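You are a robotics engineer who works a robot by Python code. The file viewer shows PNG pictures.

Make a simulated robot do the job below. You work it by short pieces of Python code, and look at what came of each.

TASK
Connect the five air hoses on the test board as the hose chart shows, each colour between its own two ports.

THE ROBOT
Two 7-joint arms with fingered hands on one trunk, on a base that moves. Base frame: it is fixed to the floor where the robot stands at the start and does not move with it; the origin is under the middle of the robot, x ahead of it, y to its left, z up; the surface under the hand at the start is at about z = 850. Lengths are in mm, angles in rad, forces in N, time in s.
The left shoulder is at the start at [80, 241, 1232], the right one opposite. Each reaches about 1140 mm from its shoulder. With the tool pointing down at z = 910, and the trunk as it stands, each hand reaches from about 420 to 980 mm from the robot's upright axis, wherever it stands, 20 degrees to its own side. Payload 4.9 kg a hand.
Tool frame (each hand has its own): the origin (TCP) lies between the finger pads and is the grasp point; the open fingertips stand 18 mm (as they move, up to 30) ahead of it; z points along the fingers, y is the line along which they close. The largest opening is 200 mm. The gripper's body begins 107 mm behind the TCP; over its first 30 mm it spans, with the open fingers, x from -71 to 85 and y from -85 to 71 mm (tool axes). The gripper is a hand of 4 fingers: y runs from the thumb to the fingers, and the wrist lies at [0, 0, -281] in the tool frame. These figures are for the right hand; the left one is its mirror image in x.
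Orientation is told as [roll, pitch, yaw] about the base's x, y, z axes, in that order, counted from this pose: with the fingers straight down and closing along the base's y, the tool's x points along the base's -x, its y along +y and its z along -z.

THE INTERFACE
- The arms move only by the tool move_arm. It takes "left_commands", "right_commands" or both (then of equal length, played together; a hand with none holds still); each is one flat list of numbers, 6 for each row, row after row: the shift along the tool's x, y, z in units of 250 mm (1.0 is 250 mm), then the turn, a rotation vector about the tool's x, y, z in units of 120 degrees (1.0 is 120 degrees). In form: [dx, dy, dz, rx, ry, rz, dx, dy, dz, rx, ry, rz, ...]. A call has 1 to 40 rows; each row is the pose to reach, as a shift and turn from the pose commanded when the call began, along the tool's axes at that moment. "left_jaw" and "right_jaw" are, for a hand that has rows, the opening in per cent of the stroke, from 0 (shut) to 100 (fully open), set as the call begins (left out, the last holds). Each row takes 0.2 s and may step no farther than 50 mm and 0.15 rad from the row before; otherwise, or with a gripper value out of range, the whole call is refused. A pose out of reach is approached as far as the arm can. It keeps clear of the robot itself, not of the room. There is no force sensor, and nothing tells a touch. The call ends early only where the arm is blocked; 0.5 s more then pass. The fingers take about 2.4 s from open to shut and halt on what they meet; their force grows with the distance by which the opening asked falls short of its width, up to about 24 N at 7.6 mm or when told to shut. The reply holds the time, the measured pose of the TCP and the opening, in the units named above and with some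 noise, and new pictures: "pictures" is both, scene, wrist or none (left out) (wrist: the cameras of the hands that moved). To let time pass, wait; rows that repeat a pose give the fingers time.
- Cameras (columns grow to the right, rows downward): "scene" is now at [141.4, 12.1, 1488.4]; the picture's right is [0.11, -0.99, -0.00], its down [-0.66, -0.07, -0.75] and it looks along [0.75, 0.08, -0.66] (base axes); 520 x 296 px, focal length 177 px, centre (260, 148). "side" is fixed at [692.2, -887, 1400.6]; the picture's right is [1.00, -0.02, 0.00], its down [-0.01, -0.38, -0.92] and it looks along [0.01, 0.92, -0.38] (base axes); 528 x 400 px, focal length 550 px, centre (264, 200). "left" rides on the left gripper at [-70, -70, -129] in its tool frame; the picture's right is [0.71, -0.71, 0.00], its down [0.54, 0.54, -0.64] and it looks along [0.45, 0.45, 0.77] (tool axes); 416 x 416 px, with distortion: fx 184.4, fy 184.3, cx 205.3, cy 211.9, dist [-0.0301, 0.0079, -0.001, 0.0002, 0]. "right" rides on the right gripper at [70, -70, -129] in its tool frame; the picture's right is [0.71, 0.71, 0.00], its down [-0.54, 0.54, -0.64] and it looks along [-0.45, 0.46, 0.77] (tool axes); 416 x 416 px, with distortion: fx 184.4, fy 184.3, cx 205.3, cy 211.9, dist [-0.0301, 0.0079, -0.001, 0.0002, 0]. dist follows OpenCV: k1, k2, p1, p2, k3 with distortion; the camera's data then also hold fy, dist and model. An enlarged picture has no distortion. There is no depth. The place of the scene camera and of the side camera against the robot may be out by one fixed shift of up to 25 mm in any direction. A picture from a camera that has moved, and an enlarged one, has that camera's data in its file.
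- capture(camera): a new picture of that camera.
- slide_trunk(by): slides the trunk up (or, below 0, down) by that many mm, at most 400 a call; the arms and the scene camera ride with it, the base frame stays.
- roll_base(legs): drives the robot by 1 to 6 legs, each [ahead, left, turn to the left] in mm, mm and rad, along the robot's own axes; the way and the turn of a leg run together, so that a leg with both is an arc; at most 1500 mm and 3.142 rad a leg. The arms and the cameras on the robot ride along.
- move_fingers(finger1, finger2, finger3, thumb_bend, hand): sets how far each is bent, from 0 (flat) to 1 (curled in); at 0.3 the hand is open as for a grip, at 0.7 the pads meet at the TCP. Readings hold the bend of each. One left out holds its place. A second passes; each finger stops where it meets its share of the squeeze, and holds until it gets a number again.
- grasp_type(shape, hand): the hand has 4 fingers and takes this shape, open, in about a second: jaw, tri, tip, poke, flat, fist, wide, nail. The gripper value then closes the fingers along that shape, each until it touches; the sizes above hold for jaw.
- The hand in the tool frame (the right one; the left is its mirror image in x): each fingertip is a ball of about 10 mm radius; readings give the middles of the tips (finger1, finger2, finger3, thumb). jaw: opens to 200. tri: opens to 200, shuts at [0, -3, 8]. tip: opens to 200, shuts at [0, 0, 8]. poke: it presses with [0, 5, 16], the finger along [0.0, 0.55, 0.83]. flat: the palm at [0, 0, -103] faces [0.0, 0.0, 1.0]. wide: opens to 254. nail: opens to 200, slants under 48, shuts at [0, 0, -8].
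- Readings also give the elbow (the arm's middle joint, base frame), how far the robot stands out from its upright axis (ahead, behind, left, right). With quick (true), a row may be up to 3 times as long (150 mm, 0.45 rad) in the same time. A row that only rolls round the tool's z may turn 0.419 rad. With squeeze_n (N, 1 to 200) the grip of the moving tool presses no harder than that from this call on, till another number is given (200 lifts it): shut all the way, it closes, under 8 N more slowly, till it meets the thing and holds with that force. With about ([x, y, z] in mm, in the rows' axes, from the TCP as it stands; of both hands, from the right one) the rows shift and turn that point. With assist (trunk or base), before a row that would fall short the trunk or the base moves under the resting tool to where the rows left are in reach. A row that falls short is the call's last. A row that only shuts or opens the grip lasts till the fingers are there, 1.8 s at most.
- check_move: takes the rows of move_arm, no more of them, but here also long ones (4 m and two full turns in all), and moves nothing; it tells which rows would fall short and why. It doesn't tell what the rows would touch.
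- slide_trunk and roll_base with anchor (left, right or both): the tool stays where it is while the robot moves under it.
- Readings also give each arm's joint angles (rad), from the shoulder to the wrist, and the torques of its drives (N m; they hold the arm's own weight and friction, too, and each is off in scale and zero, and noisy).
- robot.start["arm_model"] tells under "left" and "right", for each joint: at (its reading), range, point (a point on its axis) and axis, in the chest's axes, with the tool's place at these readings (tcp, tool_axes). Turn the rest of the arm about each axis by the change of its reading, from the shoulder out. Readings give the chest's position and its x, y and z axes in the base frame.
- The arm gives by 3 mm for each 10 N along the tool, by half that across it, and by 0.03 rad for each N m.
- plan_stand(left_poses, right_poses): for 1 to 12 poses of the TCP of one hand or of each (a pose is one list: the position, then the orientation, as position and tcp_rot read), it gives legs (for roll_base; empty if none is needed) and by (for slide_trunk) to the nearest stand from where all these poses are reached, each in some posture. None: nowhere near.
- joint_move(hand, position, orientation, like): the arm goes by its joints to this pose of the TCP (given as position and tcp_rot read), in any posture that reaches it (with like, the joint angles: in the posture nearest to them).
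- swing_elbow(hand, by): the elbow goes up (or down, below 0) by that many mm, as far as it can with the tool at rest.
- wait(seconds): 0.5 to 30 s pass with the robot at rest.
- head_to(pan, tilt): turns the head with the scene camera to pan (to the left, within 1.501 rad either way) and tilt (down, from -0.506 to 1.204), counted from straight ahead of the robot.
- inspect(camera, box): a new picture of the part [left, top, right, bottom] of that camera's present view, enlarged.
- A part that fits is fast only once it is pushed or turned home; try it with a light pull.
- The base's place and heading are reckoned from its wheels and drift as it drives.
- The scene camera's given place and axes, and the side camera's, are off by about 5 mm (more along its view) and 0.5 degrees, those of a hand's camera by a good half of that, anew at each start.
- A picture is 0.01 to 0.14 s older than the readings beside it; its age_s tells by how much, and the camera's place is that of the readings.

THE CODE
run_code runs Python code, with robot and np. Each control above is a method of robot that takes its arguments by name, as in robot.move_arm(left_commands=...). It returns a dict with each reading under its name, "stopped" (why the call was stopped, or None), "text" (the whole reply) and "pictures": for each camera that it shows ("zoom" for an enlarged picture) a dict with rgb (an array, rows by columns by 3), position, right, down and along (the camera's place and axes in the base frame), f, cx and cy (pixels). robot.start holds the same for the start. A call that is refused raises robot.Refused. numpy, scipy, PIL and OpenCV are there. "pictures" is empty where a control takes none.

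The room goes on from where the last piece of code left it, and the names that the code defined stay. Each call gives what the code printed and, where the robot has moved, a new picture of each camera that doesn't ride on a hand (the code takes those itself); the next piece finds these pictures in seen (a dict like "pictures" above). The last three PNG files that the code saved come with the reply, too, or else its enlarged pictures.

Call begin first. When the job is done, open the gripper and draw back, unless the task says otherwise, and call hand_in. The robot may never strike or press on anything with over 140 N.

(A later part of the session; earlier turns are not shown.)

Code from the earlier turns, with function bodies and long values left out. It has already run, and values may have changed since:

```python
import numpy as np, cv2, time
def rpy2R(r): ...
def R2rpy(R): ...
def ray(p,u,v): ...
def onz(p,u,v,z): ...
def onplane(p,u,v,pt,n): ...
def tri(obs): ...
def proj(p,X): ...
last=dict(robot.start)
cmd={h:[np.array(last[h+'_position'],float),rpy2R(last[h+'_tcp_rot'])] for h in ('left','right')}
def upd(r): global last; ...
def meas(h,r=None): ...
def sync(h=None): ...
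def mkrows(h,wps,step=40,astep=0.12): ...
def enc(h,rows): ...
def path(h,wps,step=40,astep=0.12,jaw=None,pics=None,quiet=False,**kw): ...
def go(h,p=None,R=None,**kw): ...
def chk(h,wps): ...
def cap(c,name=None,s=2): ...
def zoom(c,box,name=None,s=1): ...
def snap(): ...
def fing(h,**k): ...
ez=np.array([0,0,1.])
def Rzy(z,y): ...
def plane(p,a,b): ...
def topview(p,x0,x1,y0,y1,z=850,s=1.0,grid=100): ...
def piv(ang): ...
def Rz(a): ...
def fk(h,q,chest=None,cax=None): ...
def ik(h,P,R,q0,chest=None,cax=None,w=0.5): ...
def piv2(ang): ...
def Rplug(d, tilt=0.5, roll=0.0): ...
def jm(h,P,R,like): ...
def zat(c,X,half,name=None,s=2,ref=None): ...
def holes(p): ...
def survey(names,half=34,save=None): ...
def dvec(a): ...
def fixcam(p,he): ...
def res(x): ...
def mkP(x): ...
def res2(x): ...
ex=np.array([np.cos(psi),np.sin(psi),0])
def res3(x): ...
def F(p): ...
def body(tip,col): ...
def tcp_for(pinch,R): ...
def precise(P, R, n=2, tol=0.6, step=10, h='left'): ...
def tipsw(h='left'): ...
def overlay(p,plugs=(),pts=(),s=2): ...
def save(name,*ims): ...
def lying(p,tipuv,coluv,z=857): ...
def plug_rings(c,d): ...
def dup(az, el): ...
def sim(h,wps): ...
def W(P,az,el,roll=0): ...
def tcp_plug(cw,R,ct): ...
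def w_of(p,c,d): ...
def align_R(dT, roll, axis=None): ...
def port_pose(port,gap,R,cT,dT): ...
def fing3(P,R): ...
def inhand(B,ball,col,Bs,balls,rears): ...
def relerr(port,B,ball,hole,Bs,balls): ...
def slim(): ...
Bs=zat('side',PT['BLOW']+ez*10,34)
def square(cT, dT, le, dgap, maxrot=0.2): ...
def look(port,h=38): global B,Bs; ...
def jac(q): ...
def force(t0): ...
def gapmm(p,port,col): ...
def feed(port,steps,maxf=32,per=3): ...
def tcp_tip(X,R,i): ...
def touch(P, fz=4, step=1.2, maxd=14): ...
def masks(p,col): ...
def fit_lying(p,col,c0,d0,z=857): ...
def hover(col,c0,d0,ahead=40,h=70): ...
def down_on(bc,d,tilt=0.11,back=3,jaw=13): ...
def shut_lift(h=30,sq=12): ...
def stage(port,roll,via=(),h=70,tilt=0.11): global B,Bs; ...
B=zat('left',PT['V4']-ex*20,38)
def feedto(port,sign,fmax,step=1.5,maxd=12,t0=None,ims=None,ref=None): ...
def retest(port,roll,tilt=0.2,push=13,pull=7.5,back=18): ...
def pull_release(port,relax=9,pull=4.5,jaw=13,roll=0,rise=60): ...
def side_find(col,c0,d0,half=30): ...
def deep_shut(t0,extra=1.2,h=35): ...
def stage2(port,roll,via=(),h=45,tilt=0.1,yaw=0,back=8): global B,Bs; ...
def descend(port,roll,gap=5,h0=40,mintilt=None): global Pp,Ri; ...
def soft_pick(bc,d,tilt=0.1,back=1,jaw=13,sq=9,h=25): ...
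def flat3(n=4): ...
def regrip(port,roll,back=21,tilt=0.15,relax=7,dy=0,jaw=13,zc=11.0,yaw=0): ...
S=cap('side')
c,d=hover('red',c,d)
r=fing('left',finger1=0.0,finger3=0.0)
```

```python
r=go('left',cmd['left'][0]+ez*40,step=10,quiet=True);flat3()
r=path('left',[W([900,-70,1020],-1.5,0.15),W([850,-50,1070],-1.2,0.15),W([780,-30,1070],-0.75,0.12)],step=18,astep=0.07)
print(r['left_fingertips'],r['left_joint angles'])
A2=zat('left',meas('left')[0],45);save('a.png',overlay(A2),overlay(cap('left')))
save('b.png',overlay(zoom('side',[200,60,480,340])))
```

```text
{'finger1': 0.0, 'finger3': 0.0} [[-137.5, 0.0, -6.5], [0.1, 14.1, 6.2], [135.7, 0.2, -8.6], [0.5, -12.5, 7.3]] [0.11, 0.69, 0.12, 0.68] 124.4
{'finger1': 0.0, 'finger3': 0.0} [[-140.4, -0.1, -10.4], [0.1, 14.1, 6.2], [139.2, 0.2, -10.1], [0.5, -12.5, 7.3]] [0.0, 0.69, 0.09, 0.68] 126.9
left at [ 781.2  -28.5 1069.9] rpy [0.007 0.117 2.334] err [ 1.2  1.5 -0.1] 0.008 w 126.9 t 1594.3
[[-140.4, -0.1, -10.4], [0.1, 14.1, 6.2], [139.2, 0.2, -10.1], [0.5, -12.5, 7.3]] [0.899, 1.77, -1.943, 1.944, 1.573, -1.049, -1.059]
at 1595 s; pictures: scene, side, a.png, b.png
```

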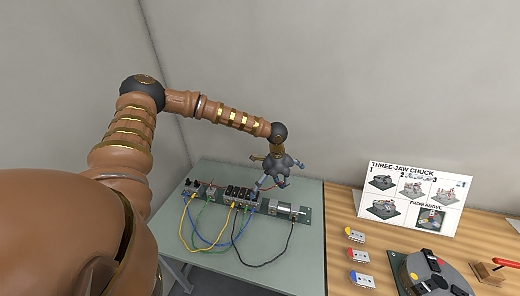

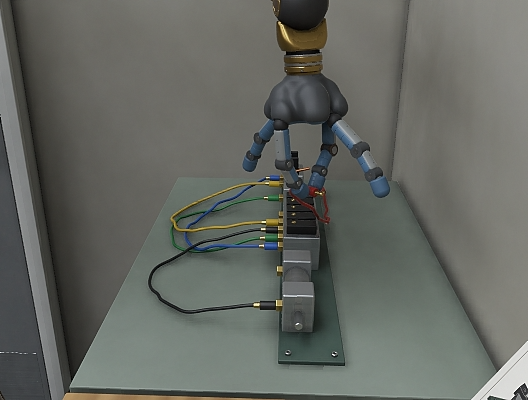

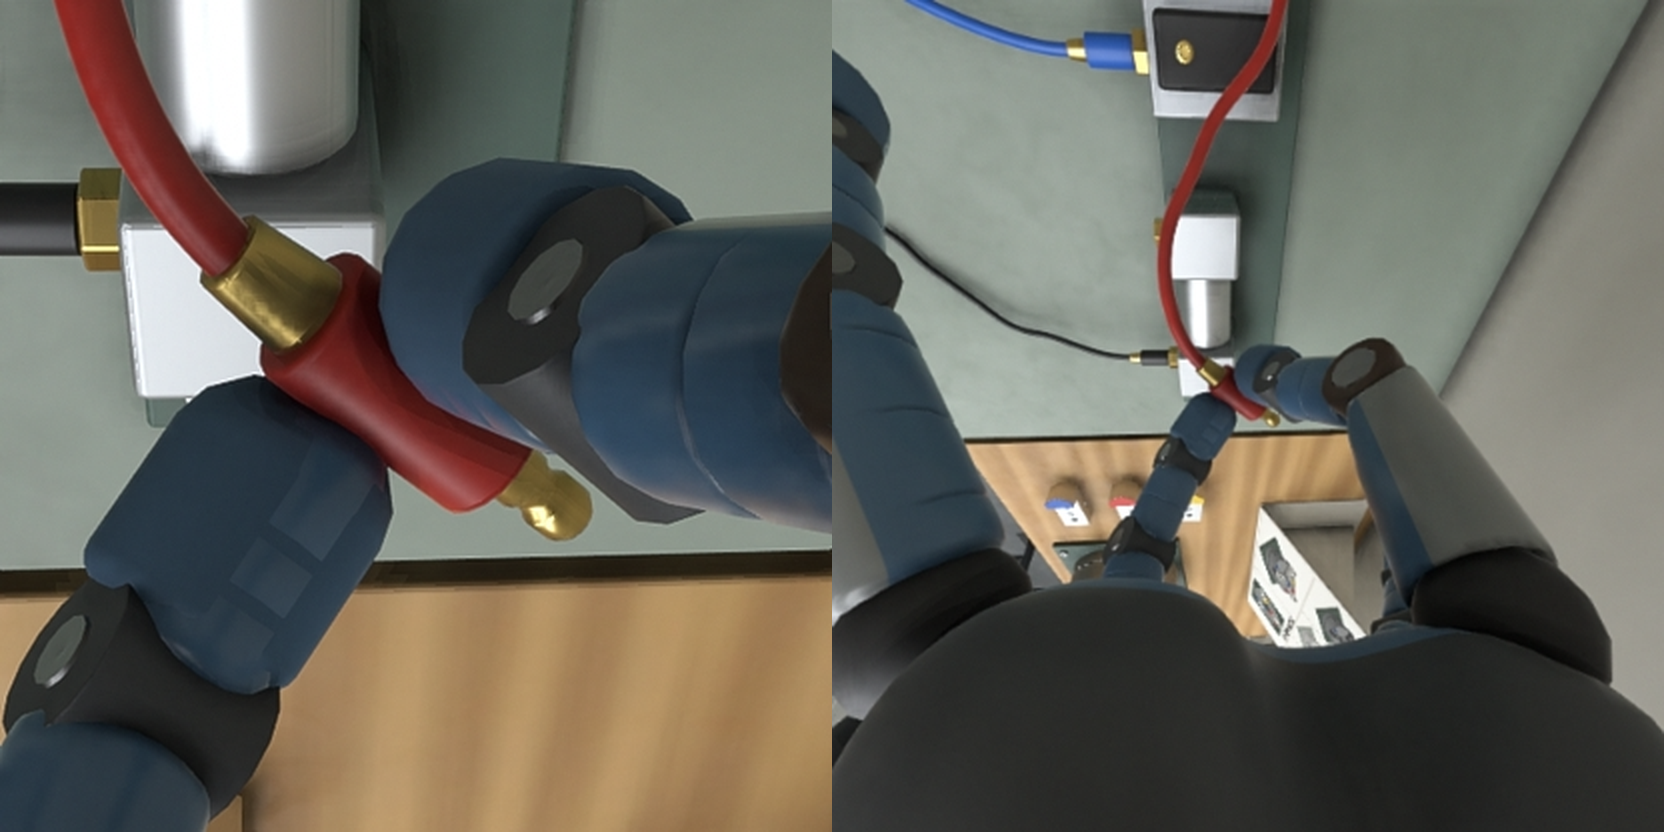

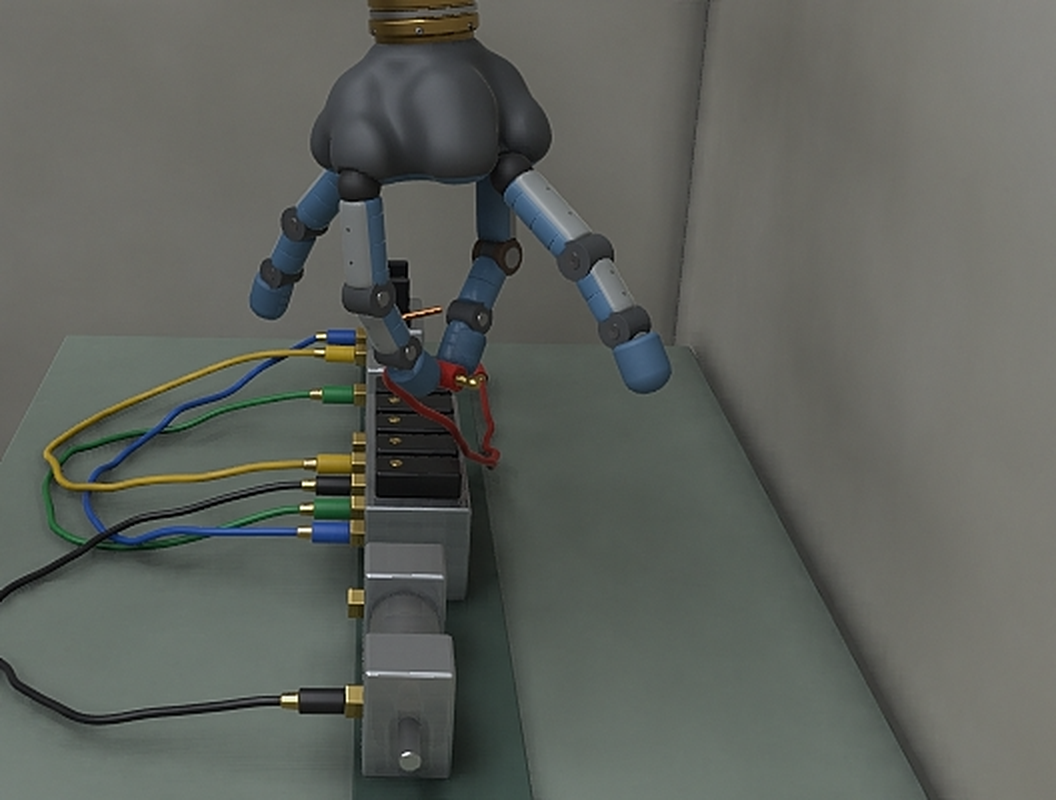

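```python
Z=zat('scene',[830,300,880],35);S=zat('side',[850,350,880],45)
save('a.png',overlay(Z));save('b.png',overlay(S))
print(Z['rgb'].shape)
```

```text
(296, 520, 3)
at 1595 s; pictures: a.png, b.png
```

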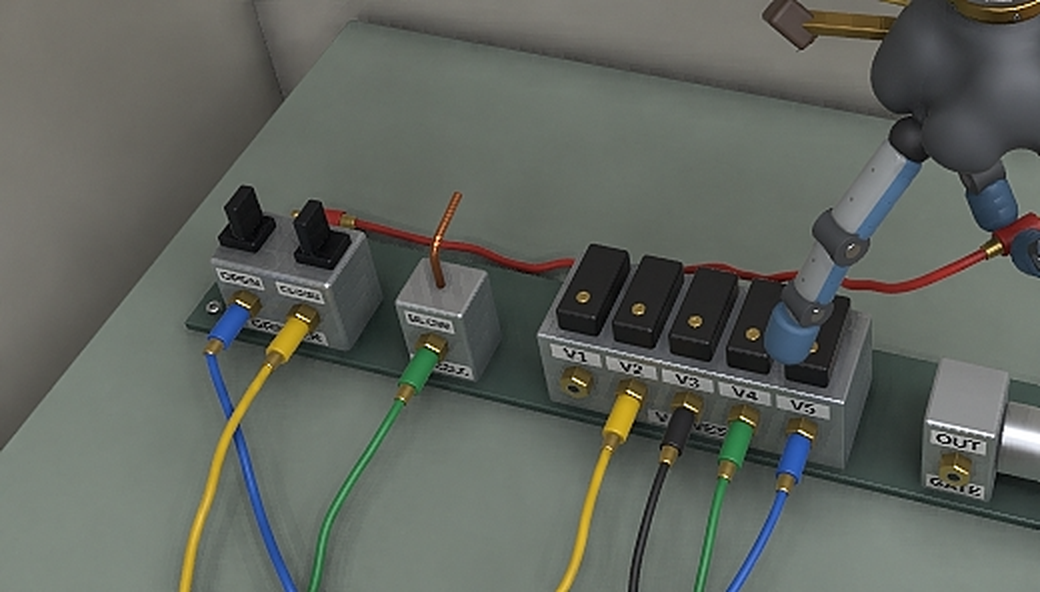

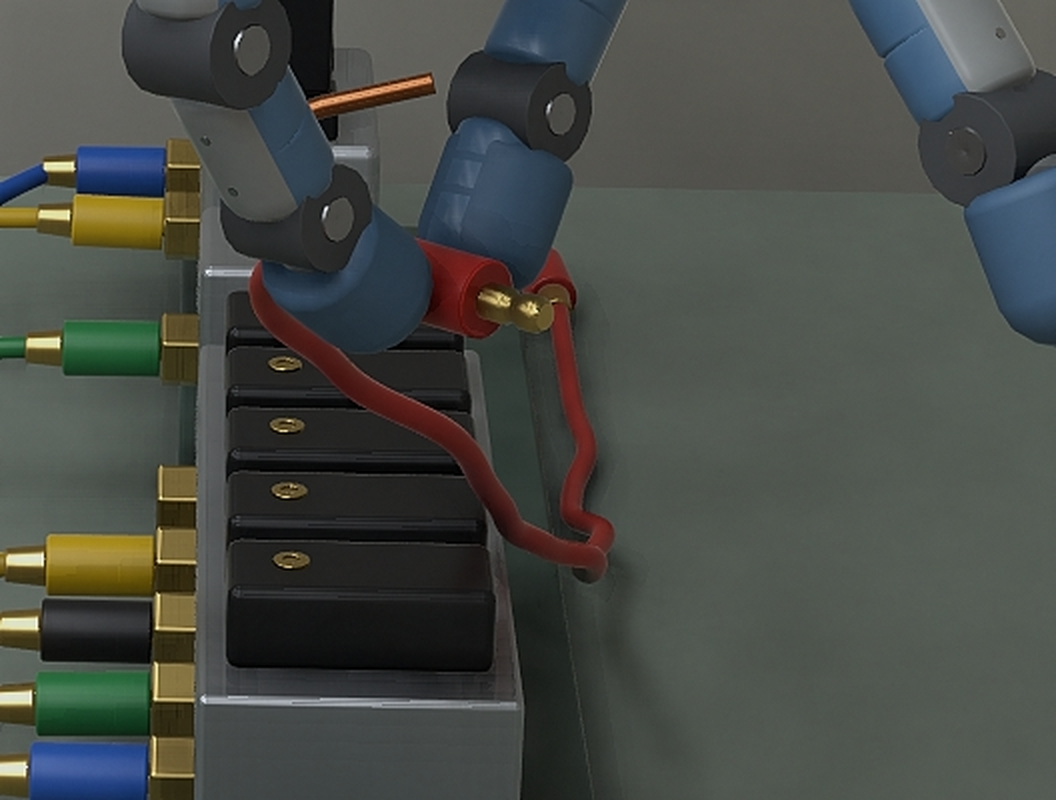

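```python
stage2('OUT',-0.05,via=[W([715,-15,1050],-0.35,0.12),W([670,-5,1000],-0.05,0.12)],h=45,tilt=0.12)
save('b.png',overlay(cap('left')))
```

```text
left at [692.1 -10.2 950.3] rpy [-0.05   0.114  3.075] err [ 0.486 -0.336  0.49 ] 0.006 w 126.9 t 1597.6
[[-140.4, -0.1, -10.4], [0.1, 14.1, 6.2], [139.2, 0.2, -10.1], [0.5, -12.5, 7.3]] [0.846, 1.611, -2.14, 2.091, 1.169, -1.11, 0.03]
at 1598 s; pictures: scene, side, a.png, b.png
```

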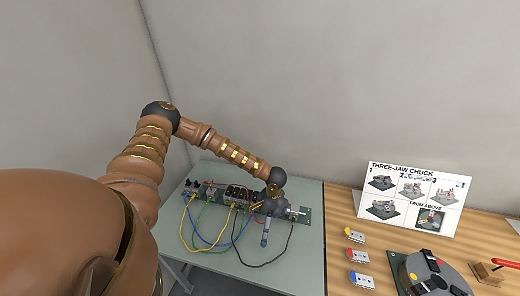

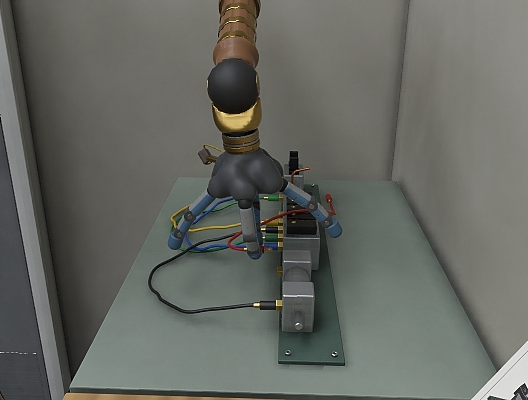

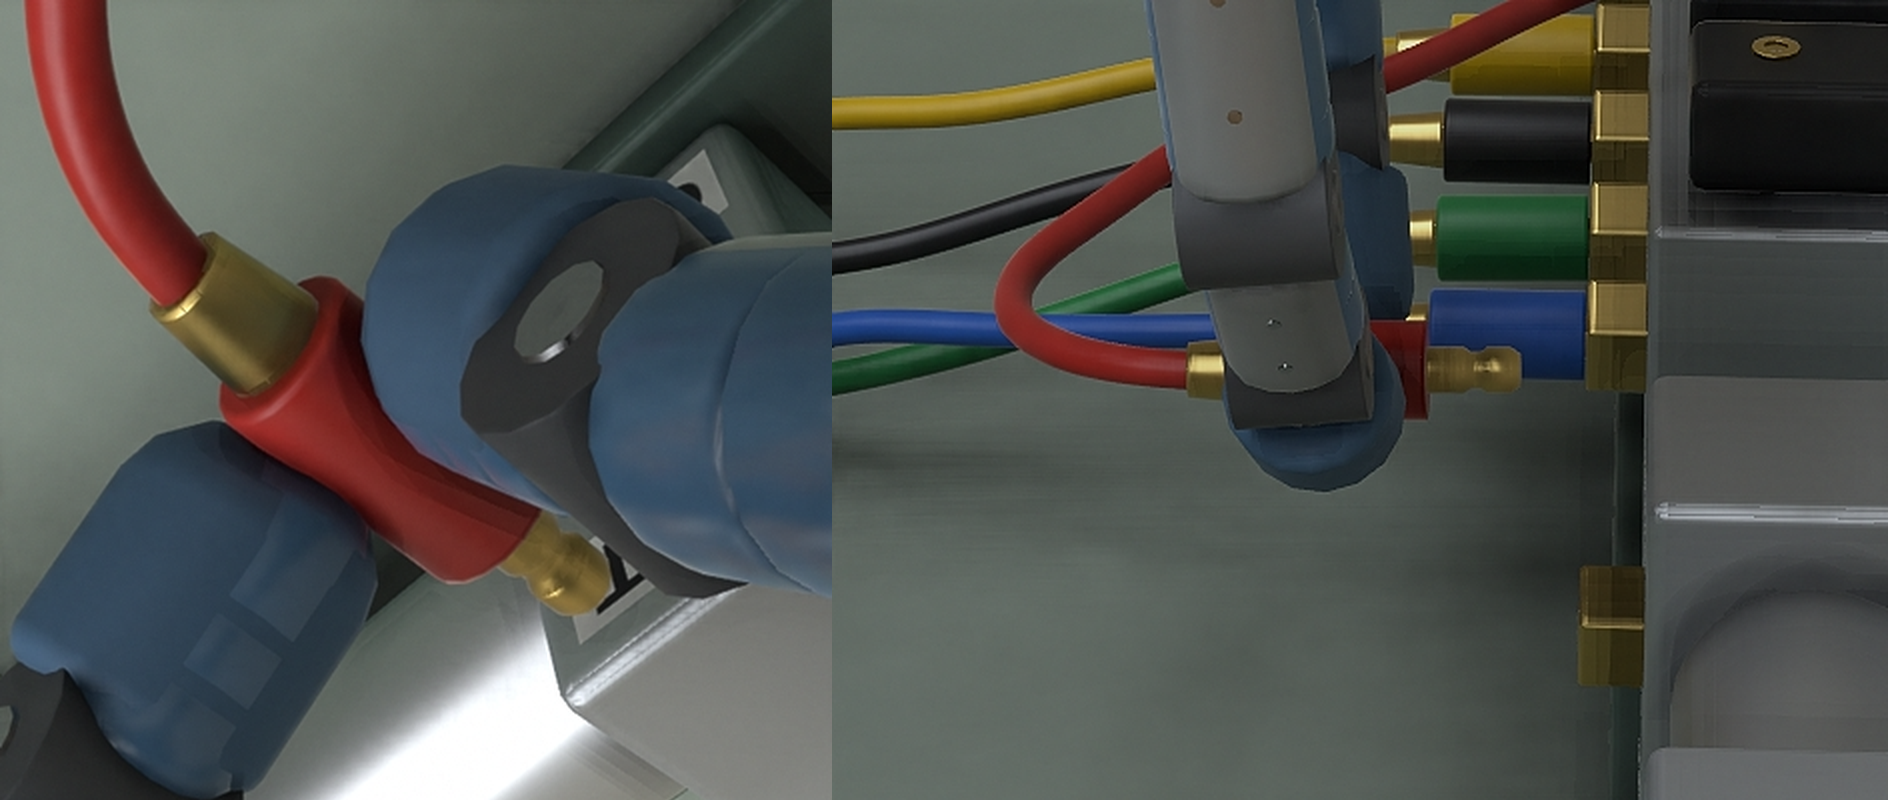

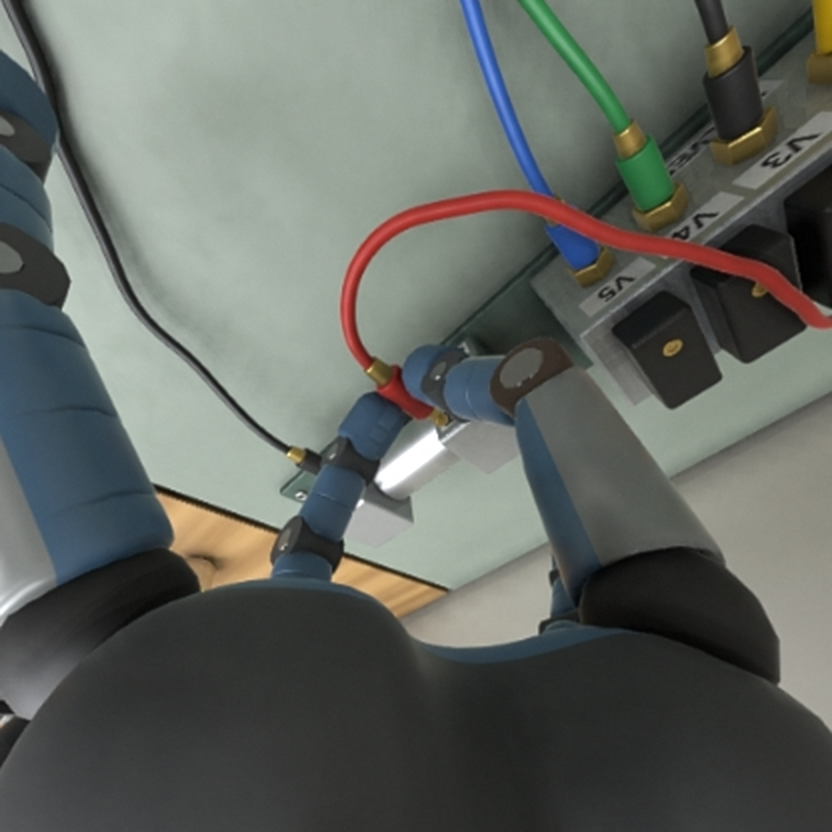

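```python
cT,dT=inhand(B,(570,572),(181,270),Bs,(668,370),(356,370))
descend('OUT',-0.05,gap=4,mintilt=0.12)
```

```text
in hand c [ 1.855 -0.846 13.192] d [0.996 0.017 0.085] miss [0.4, 0.4] world d (board) [ 0.999 -0.019  0.028] plane angle 87.0
tilt 0.085 0.12 f3 [[ 739.987  -15.778 1011.11 ]
 [ 788.269  -16.316  978.729]
 [ 833.486  -16.231  931.977]]
F [-0.2 -0.   1.2] [[-140.4, -0.1, -10.4], [0.1, 14.1, 6.2], [139.2, 0.2, -10.1], [0.5, -12.5, 7.3]]
precise err [-0.911 -0.383 -0.11 ] [-0.003  0.003 -0.001]
F [-0.3 -0.1  0.9]
at 1603 s; pictures: scene, side, a.png
```

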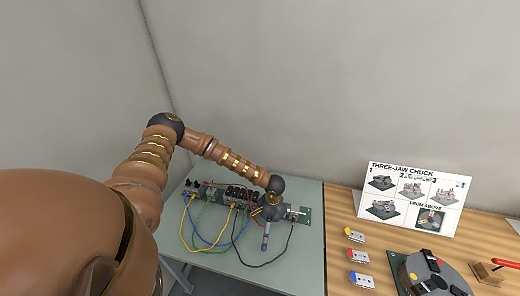

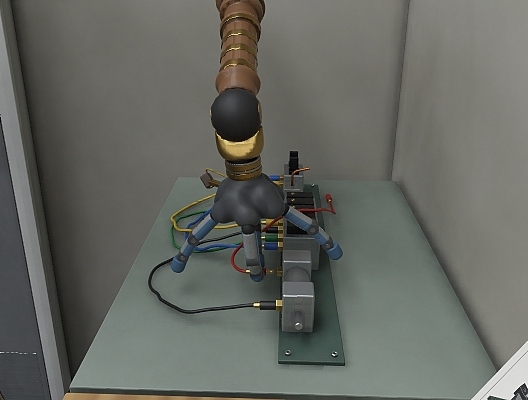

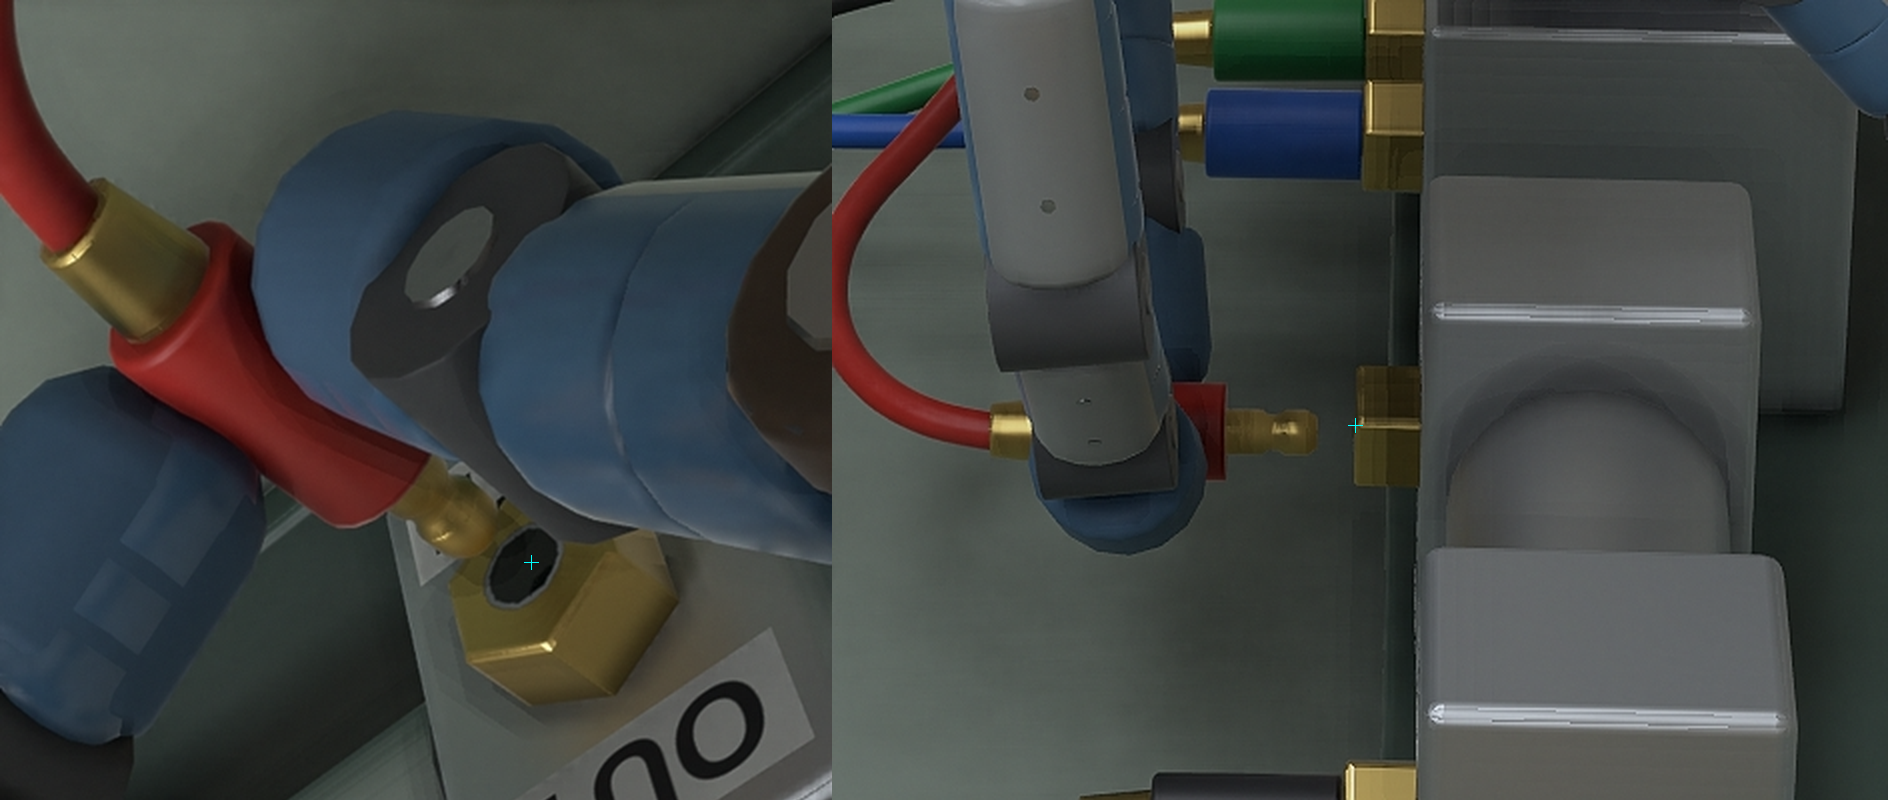

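```python
le,gap=relerr('OUT',B,(461,518),(524,567),Bs,(464,432))
if np.linalg.norm(le)<3:
    square(cT,dT,le,gap-0.3,maxrot=0.02)
    feed('OUT',[2.5,5,8,11,13,15],maxf=8)
```

```text
hole [730.732 -10.109 893.607] [0.1, 0.1] ball [721.945  -9.885 892.662] [0.0, 0.0] ball-hole lateral (y,z) [-0.317 -0.972] gap 5.5
turn 0.032
2.5 moved [ 2.4 -0.2 -0.2] F [ 1.  -0.1 -0.1] [0.1, 14.1, 6.2] [0.5, -12.5, 7.3]
5 moved [ 4.  -0.3 -2.5] F [ 2.9 -0.5  0.5] [-0.2, 14.6, 6.8] [0.5, -12.5, 7.3]
8 moved [ 6.8 -0.5 -0.6] F [ 4.8 -1.  -0.2] [-1.8, 13.5, 7.4] [0.5, -12.5, 7.3]
11 moved [ 9.6  0.8 -1. ] F [ 5.  -1.1  0. ] [-1.8, 13.5, 7.4] [0.5, -12.5, 7.3]
13 moved [10.8 -0.4  0.1] F [ 6.1 -0.9  0.4] [-1.8, 13.5, 7.4] [0.5, -12.5, 7.3]
15 moved [11.7 -1.6  0.1] F [ 7.1 -1.2  0.2] [-2.4, 13.8, 6.4] [0.5, -12.5, 7.3]
at 1612 s; pictures: scene, side, b.png, a.png
```

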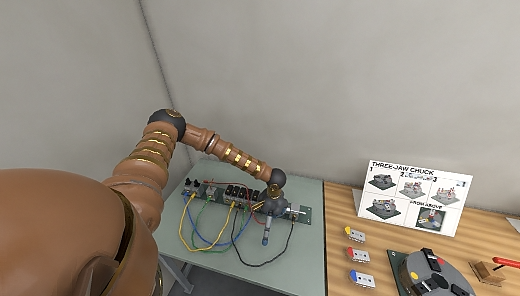

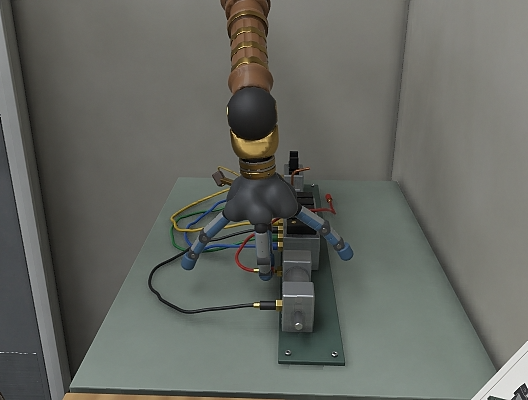

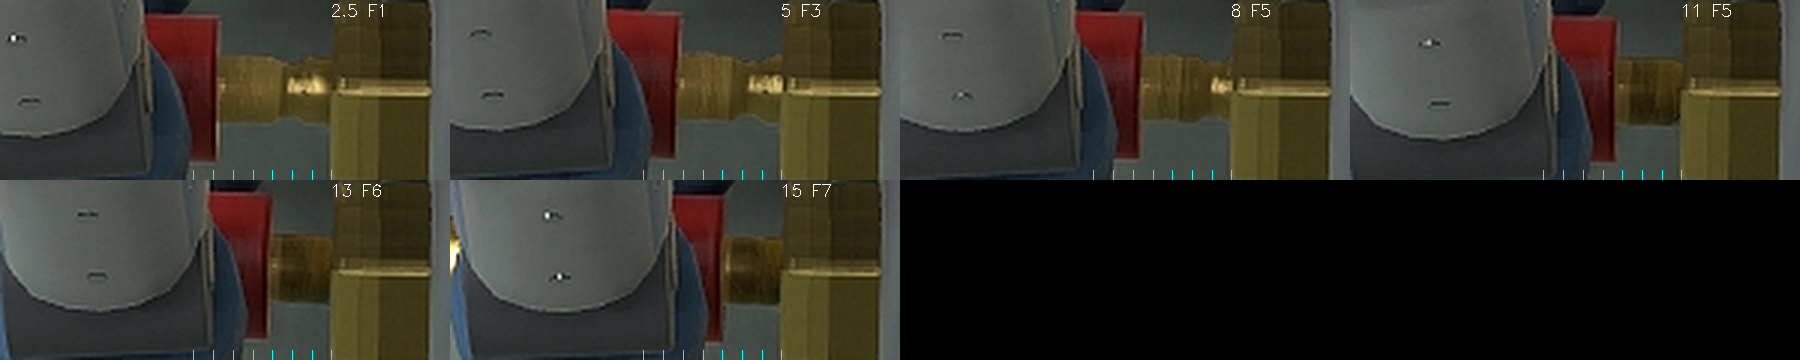

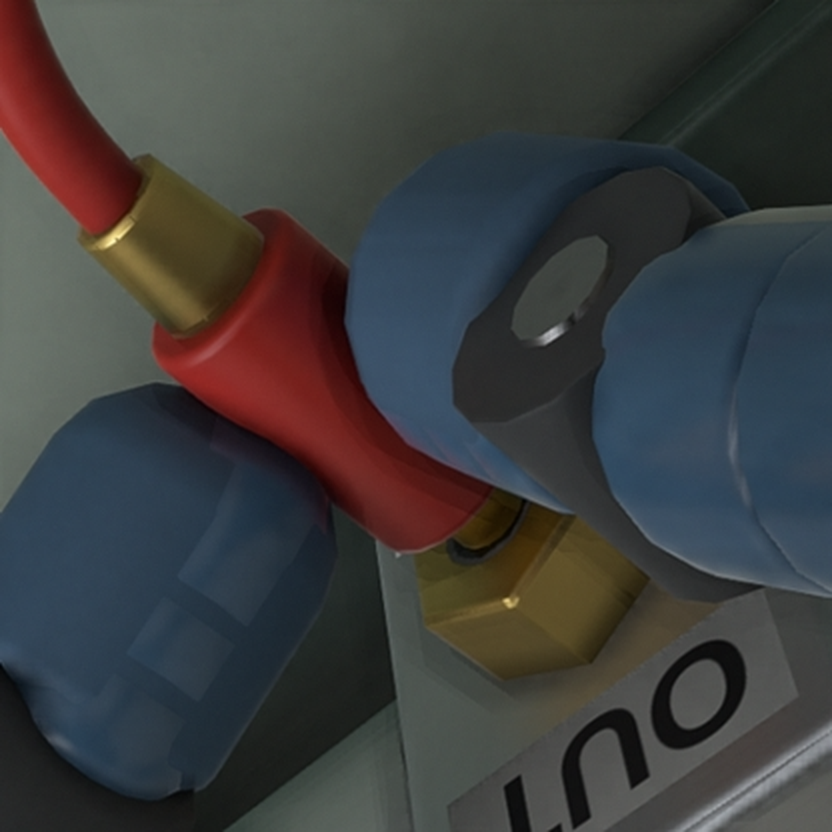

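```python
regrip('OUT',-0.05,back=21,tilt=0.16,relax=4.5,jaw=11,zc=11,yaw=0.1)
feed('OUT',[3,6,8,10,12,14,16],maxf=20)
```

```text
precise err [-0.284 -0.223  0.428] [-0.001  0.003  0.005]
{'finger1': 0.0, 'finger3': 0.0} [[-140.1, -0.2, -9.9], [0.3, 14.2, 6.8], [140.0, -0.1, -9.9], [0.4, -12.8, 6.7]] [0.01, 0.69, 0.01, 0.68] 126.7
3 moved [0.8 1.  0.2] F [ 5.6 -0.6 -1.3] [-1.0, 13.9, 6.9] [0.4, -12.8, 6.7]
6 moved [2.2 0.6 0.6] F [ 9.  -1.8 -0.4] [-2.5, 14.0, 7.2] [0.4, -12.8, 6.7]
8 moved [ 4.5  0.9 -0.5] F [10.7 -2.2 -1.1] [-2.9, 13.4, 7.5] [0.4, -12.8, 6.7]
10 moved [6.1 0.7 0.6] F [12.6 -2.3 -2.3] [-4.4, 13.0, 6.6] [0.4, -12.8, 6.7]
12 moved [ 6.9 -0.4  1.5] F [14.2 -3.3 -2.7] [-5.5, 13.3, 6.4] [0.4, -12.8, 6.7]
14 moved [7.8 0.8 0.3] F [15.6 -3.2 -2.9] [-6.2, 12.9, 7.1] [0.4, -12.8, 6.7]
16 moved [10.   0.6  1.4] F [17.  -3.4 -2.9] [-8.2, 13.2, 7.4] [0.4, -12.8, 6.7]
at 1631 s; pictures: scene, side, c.png, b.png, a.png
```

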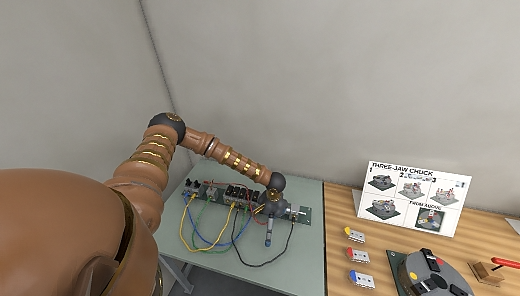

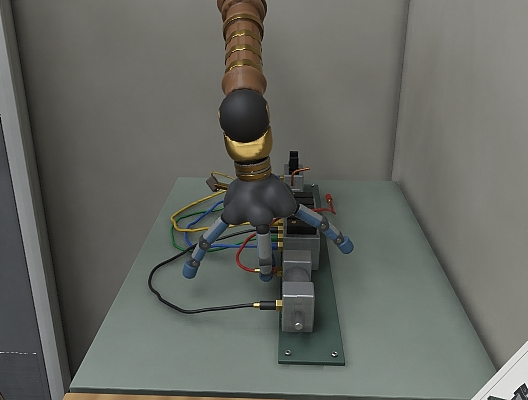

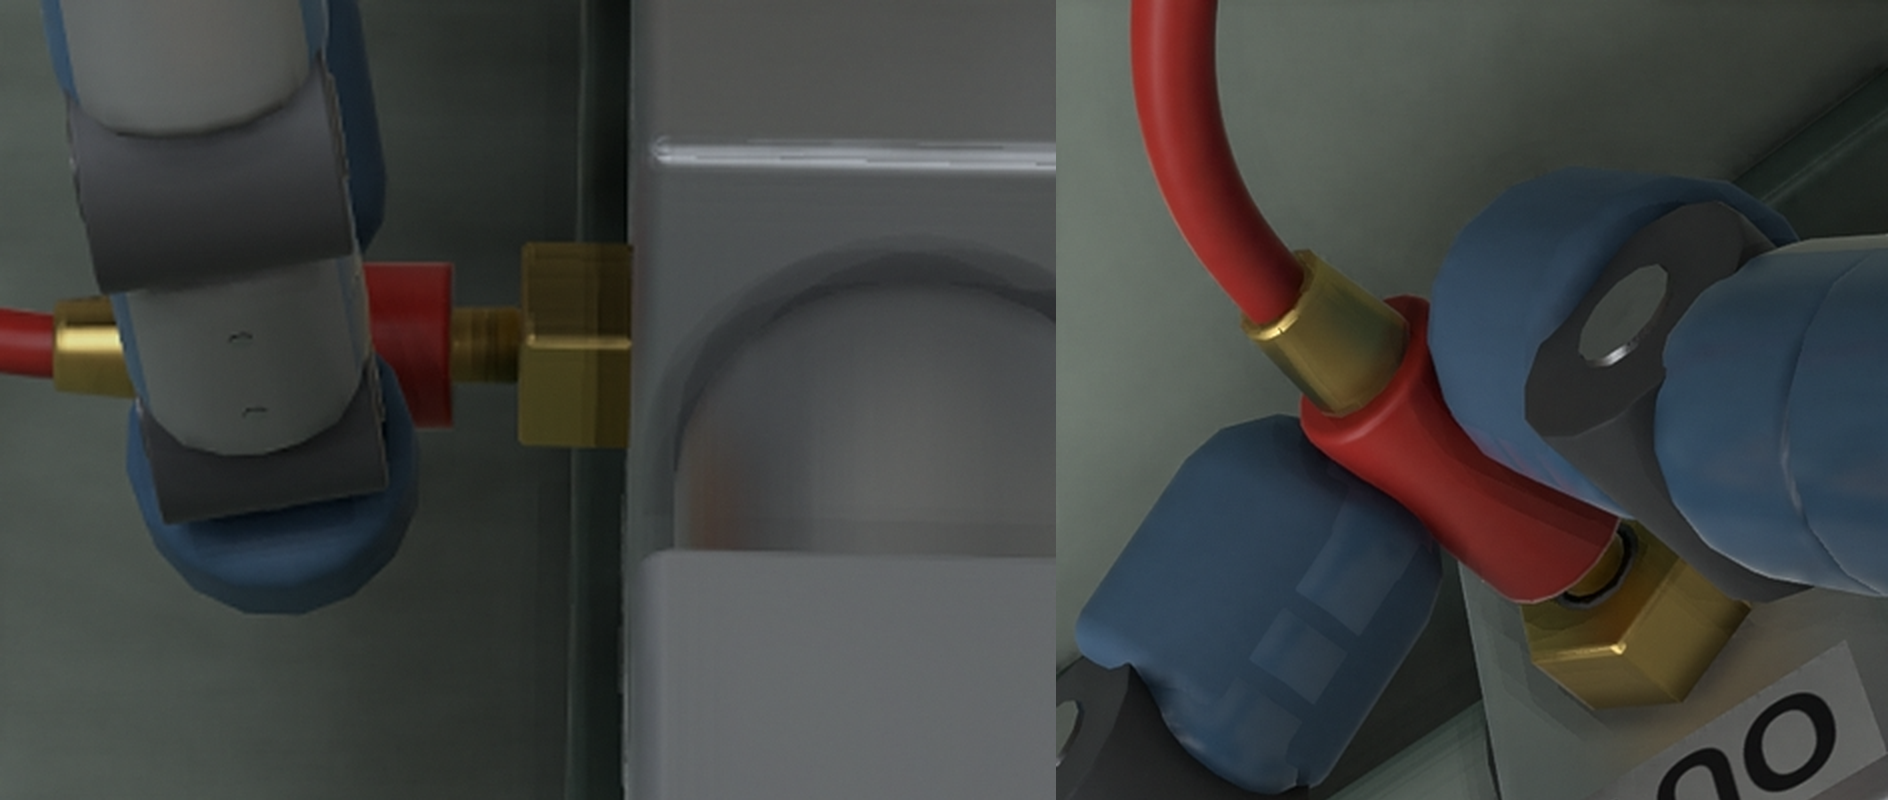

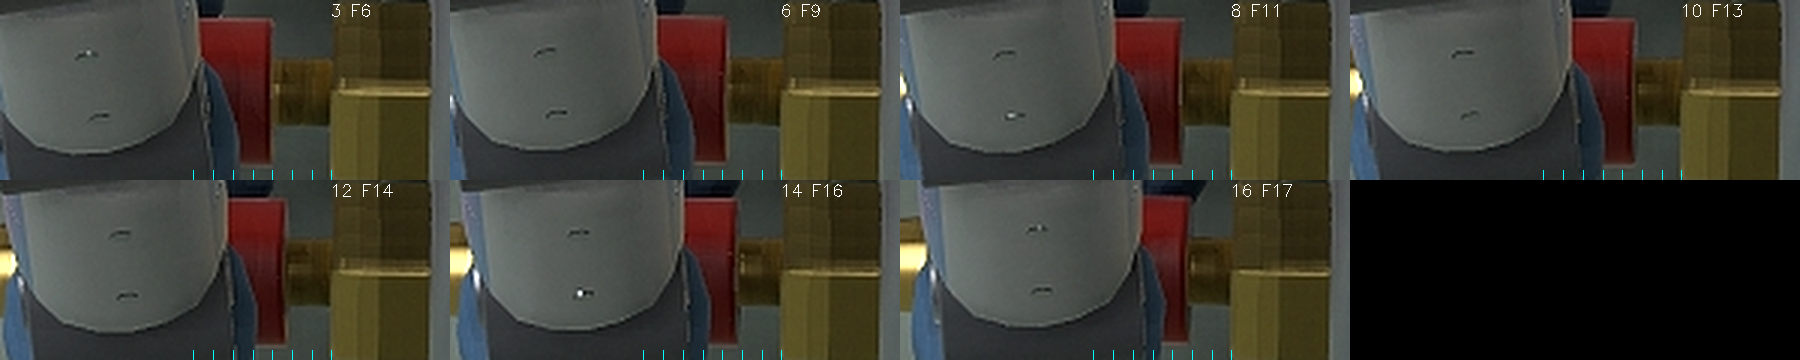

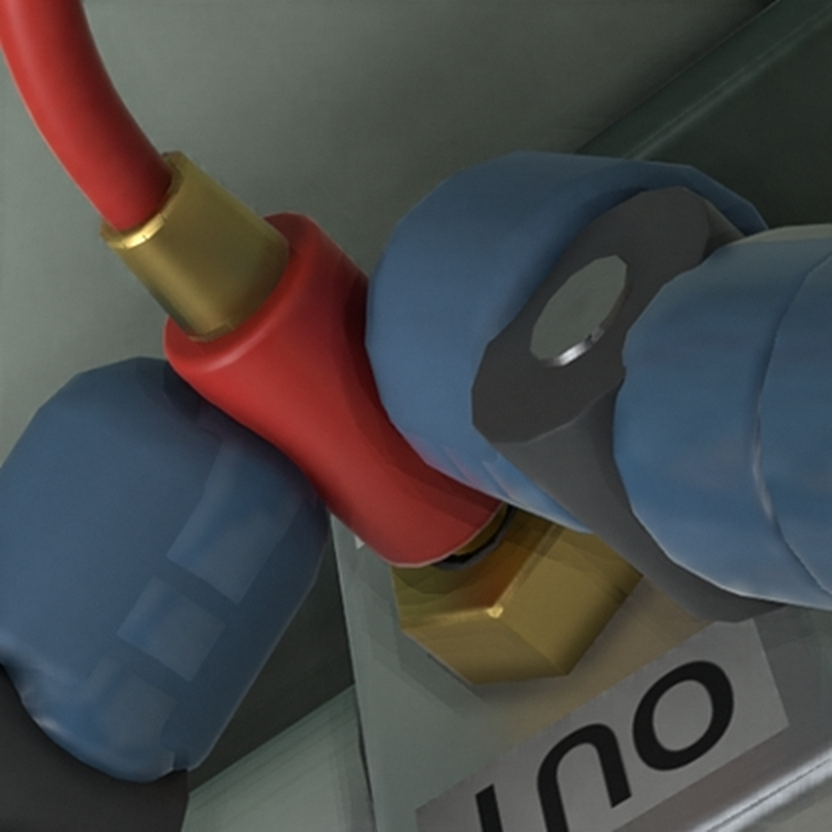

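```python
regrip('OUT',-0.05,back=20,tilt=0.16,relax=11,jaw=11,zc=11,yaw=0.1)
feed('OUT',[4,7,10,12,14,16,18],maxf=22)
```

```text
precise err [-1.483  1.437 -0.872] [-0.001  0.002  0.004]
{'finger1': 0.0, 'finger3': 0.0} [[-139.5, -0.1, -9.9], [0.1, 14.8, 6.8], [139.9, 0.1, -10.3], [0.3, -13.0, 6.2]] [0.02, 0.69, 0.05, 0.68] 126.5
4 moved [ 2.5 -0.   1.3] F [ 6.6 -0.6  0.1] [-1.0, 13.6, 8.2] [0.3, -13.0, 6.2]
7 moved [ 2.4 -0.8 -0.3] F [11.5 -2.2 -0.5] [-1.9, 14.2, 7.3] [0.3, -13.0, 6.2]
10 moved [ 3.1 -0.  -0.3] F [14.  -3.4 -1.3] [-2.6, 14.0, 7.3] [0.3, -13.0, 6.2]
12 moved [ 6.3 -0.7  0.7] F [15.  -3.8 -0.4] [-4.9, 13.0, 6.8] [0.1, -13.0, 6.8]
14 moved [ 8.4 -0.2 -0.1] F [16.6 -3.8 -1.9] [-5.7, 13.1, 7.3] [0.1, -13.0, 6.8]
16 moved [10.3 -2.2  1.7] F [15.5 -3.4 -2. ] [-6.9, 13.0, 5.9] [0.1, -13.0, 6.8]
18 moved [10.6 -0.2  0.9] F [15.3 -3.5 -2.6] [-6.9, 13.0, 5.9] [0.1, -13.0, 6.8]
at 1648 s; pictures: scene, side, c.png, b.png, a.png
```

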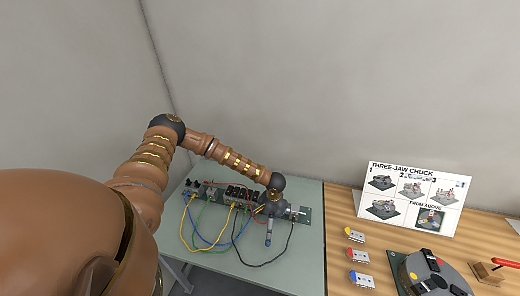

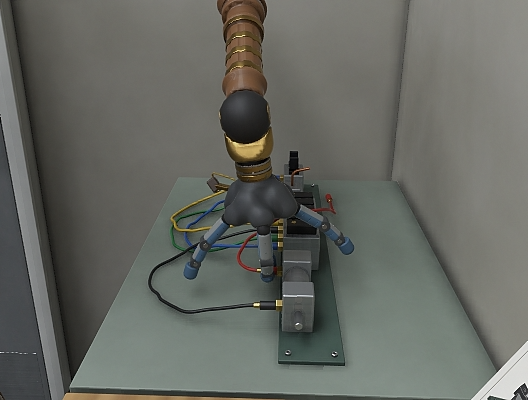

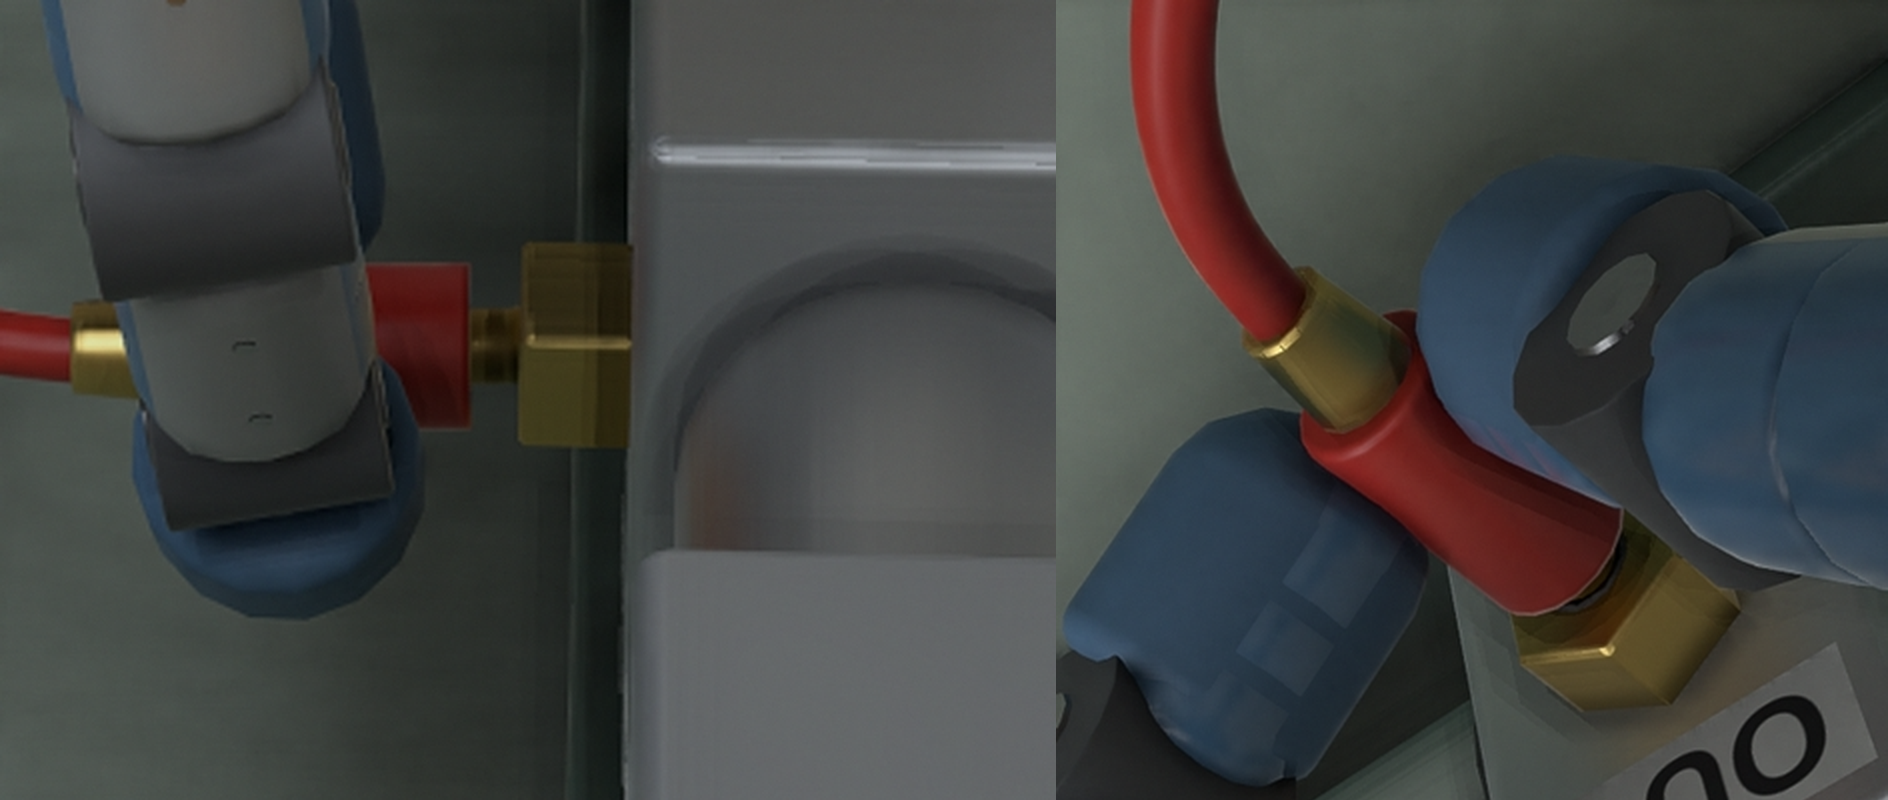

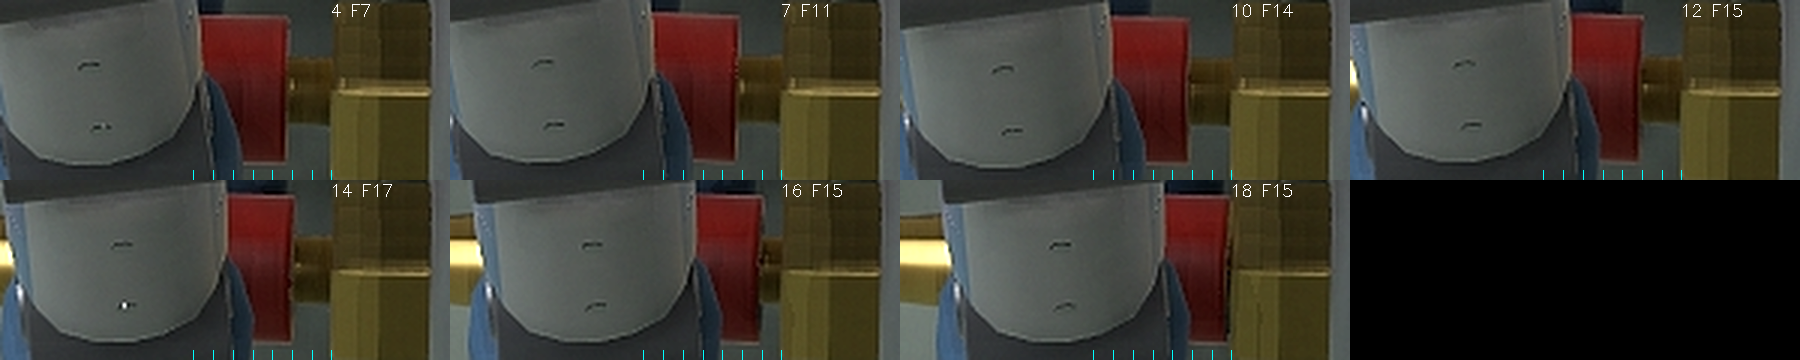

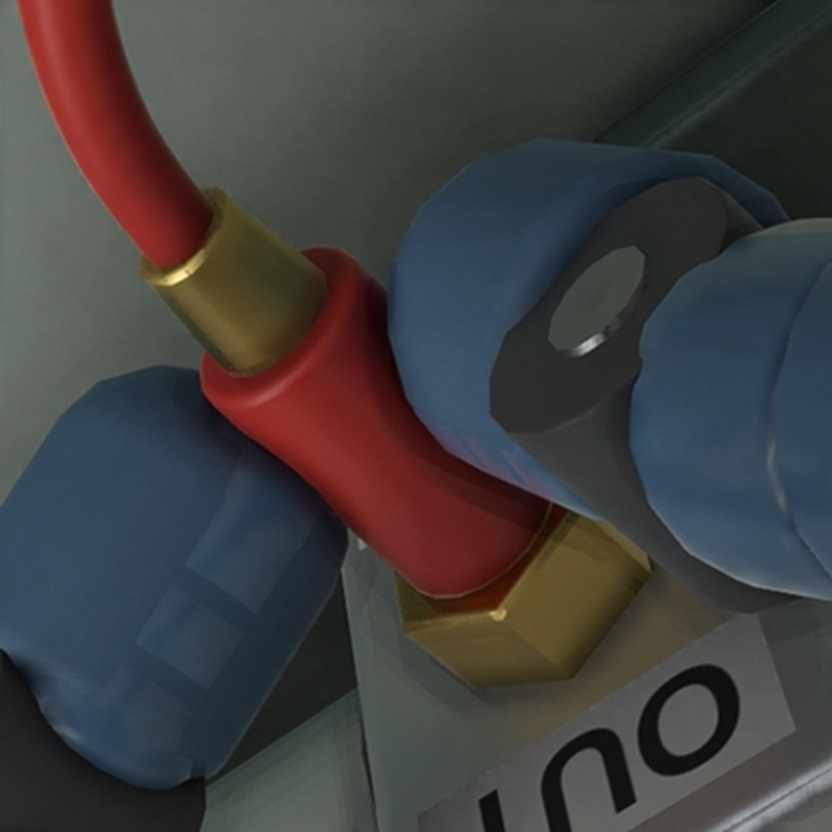

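```python
feed('OUT',[1.5,3],maxf=8)
r=go('left',cmd['left'][0]-ex*13,step=3,quiet=True)
r=go('left',jaw=12,quiet=True);r=upd(robot.wait(seconds=0.5))
retest('OUT',-0.05,tilt=0.17,push=13,pull=7)
save('c.png',overlay(cap('left')))
```

```text
1.5 moved [ 2.  -0.1  0. ] F [ 1.7 -0.4  0.2] [-6.9, 13.0, 5.9] [0.1, -13.0, 6.8]
3 moved [ 2.9 -0.   0. ] F [ 2.8 -0.2  0.5] [-9.1, 13.2, 5.6] [0.1, -13.0, 6.8]
precise err [0.672 0.292 1.422] [-0.002  0.002  0.003]
{'finger1': 0.0, 'finger3': 0.0} [[-138.6, -0.1, -9.8], [0.0, 13.7, 7.2], [140.1, -0.1, -9.7], [-0.1, -14.4, 7.8]] [0.1, 0.69, 0.05, 0.68] 125.6
  1.5 F [ 3.4 -0.4 -0. ] [0.0, 13.7, 7.2] [-0.1, -14.4, 7.8]
  3.0 F [ 6.5 -1.7 -0.5] [-0.7, 13.8, 7.0] [-0.1, -14.4, 7.8]
  4.5 F [ 9.1 -2.3 -2.3] [-0.7, 13.8, 7.0] [-0.1, -14.4, 7.8]
  6.0 F [10.9 -2.2 -1.6] [-0.7, 13.8, 7.0] [-0.1, -14.4, 7.8]
  7.5 F [13.2 -1.7 -1.2] [-0.7, 13.8, 7.0] [-0.1, -14.4, 7.8]
  -1.5 F [-2.7  0.2  0. ] [0.1, 13.6, 7.2] [-0.1, -14.4, 7.8]
  -3.0 F [-4.7  0.4 -1. ] [0.1, 13.6, 7.2] [-0.1, -14.4, 7.8]
  -4.5 F [-7.1  0.2 -0.7] [1.1, 13.5, 7.0] [-0.1, -14.4, 7.8]
at 1676 s; pictures: scene, side, b.png, a.png, c.png
```

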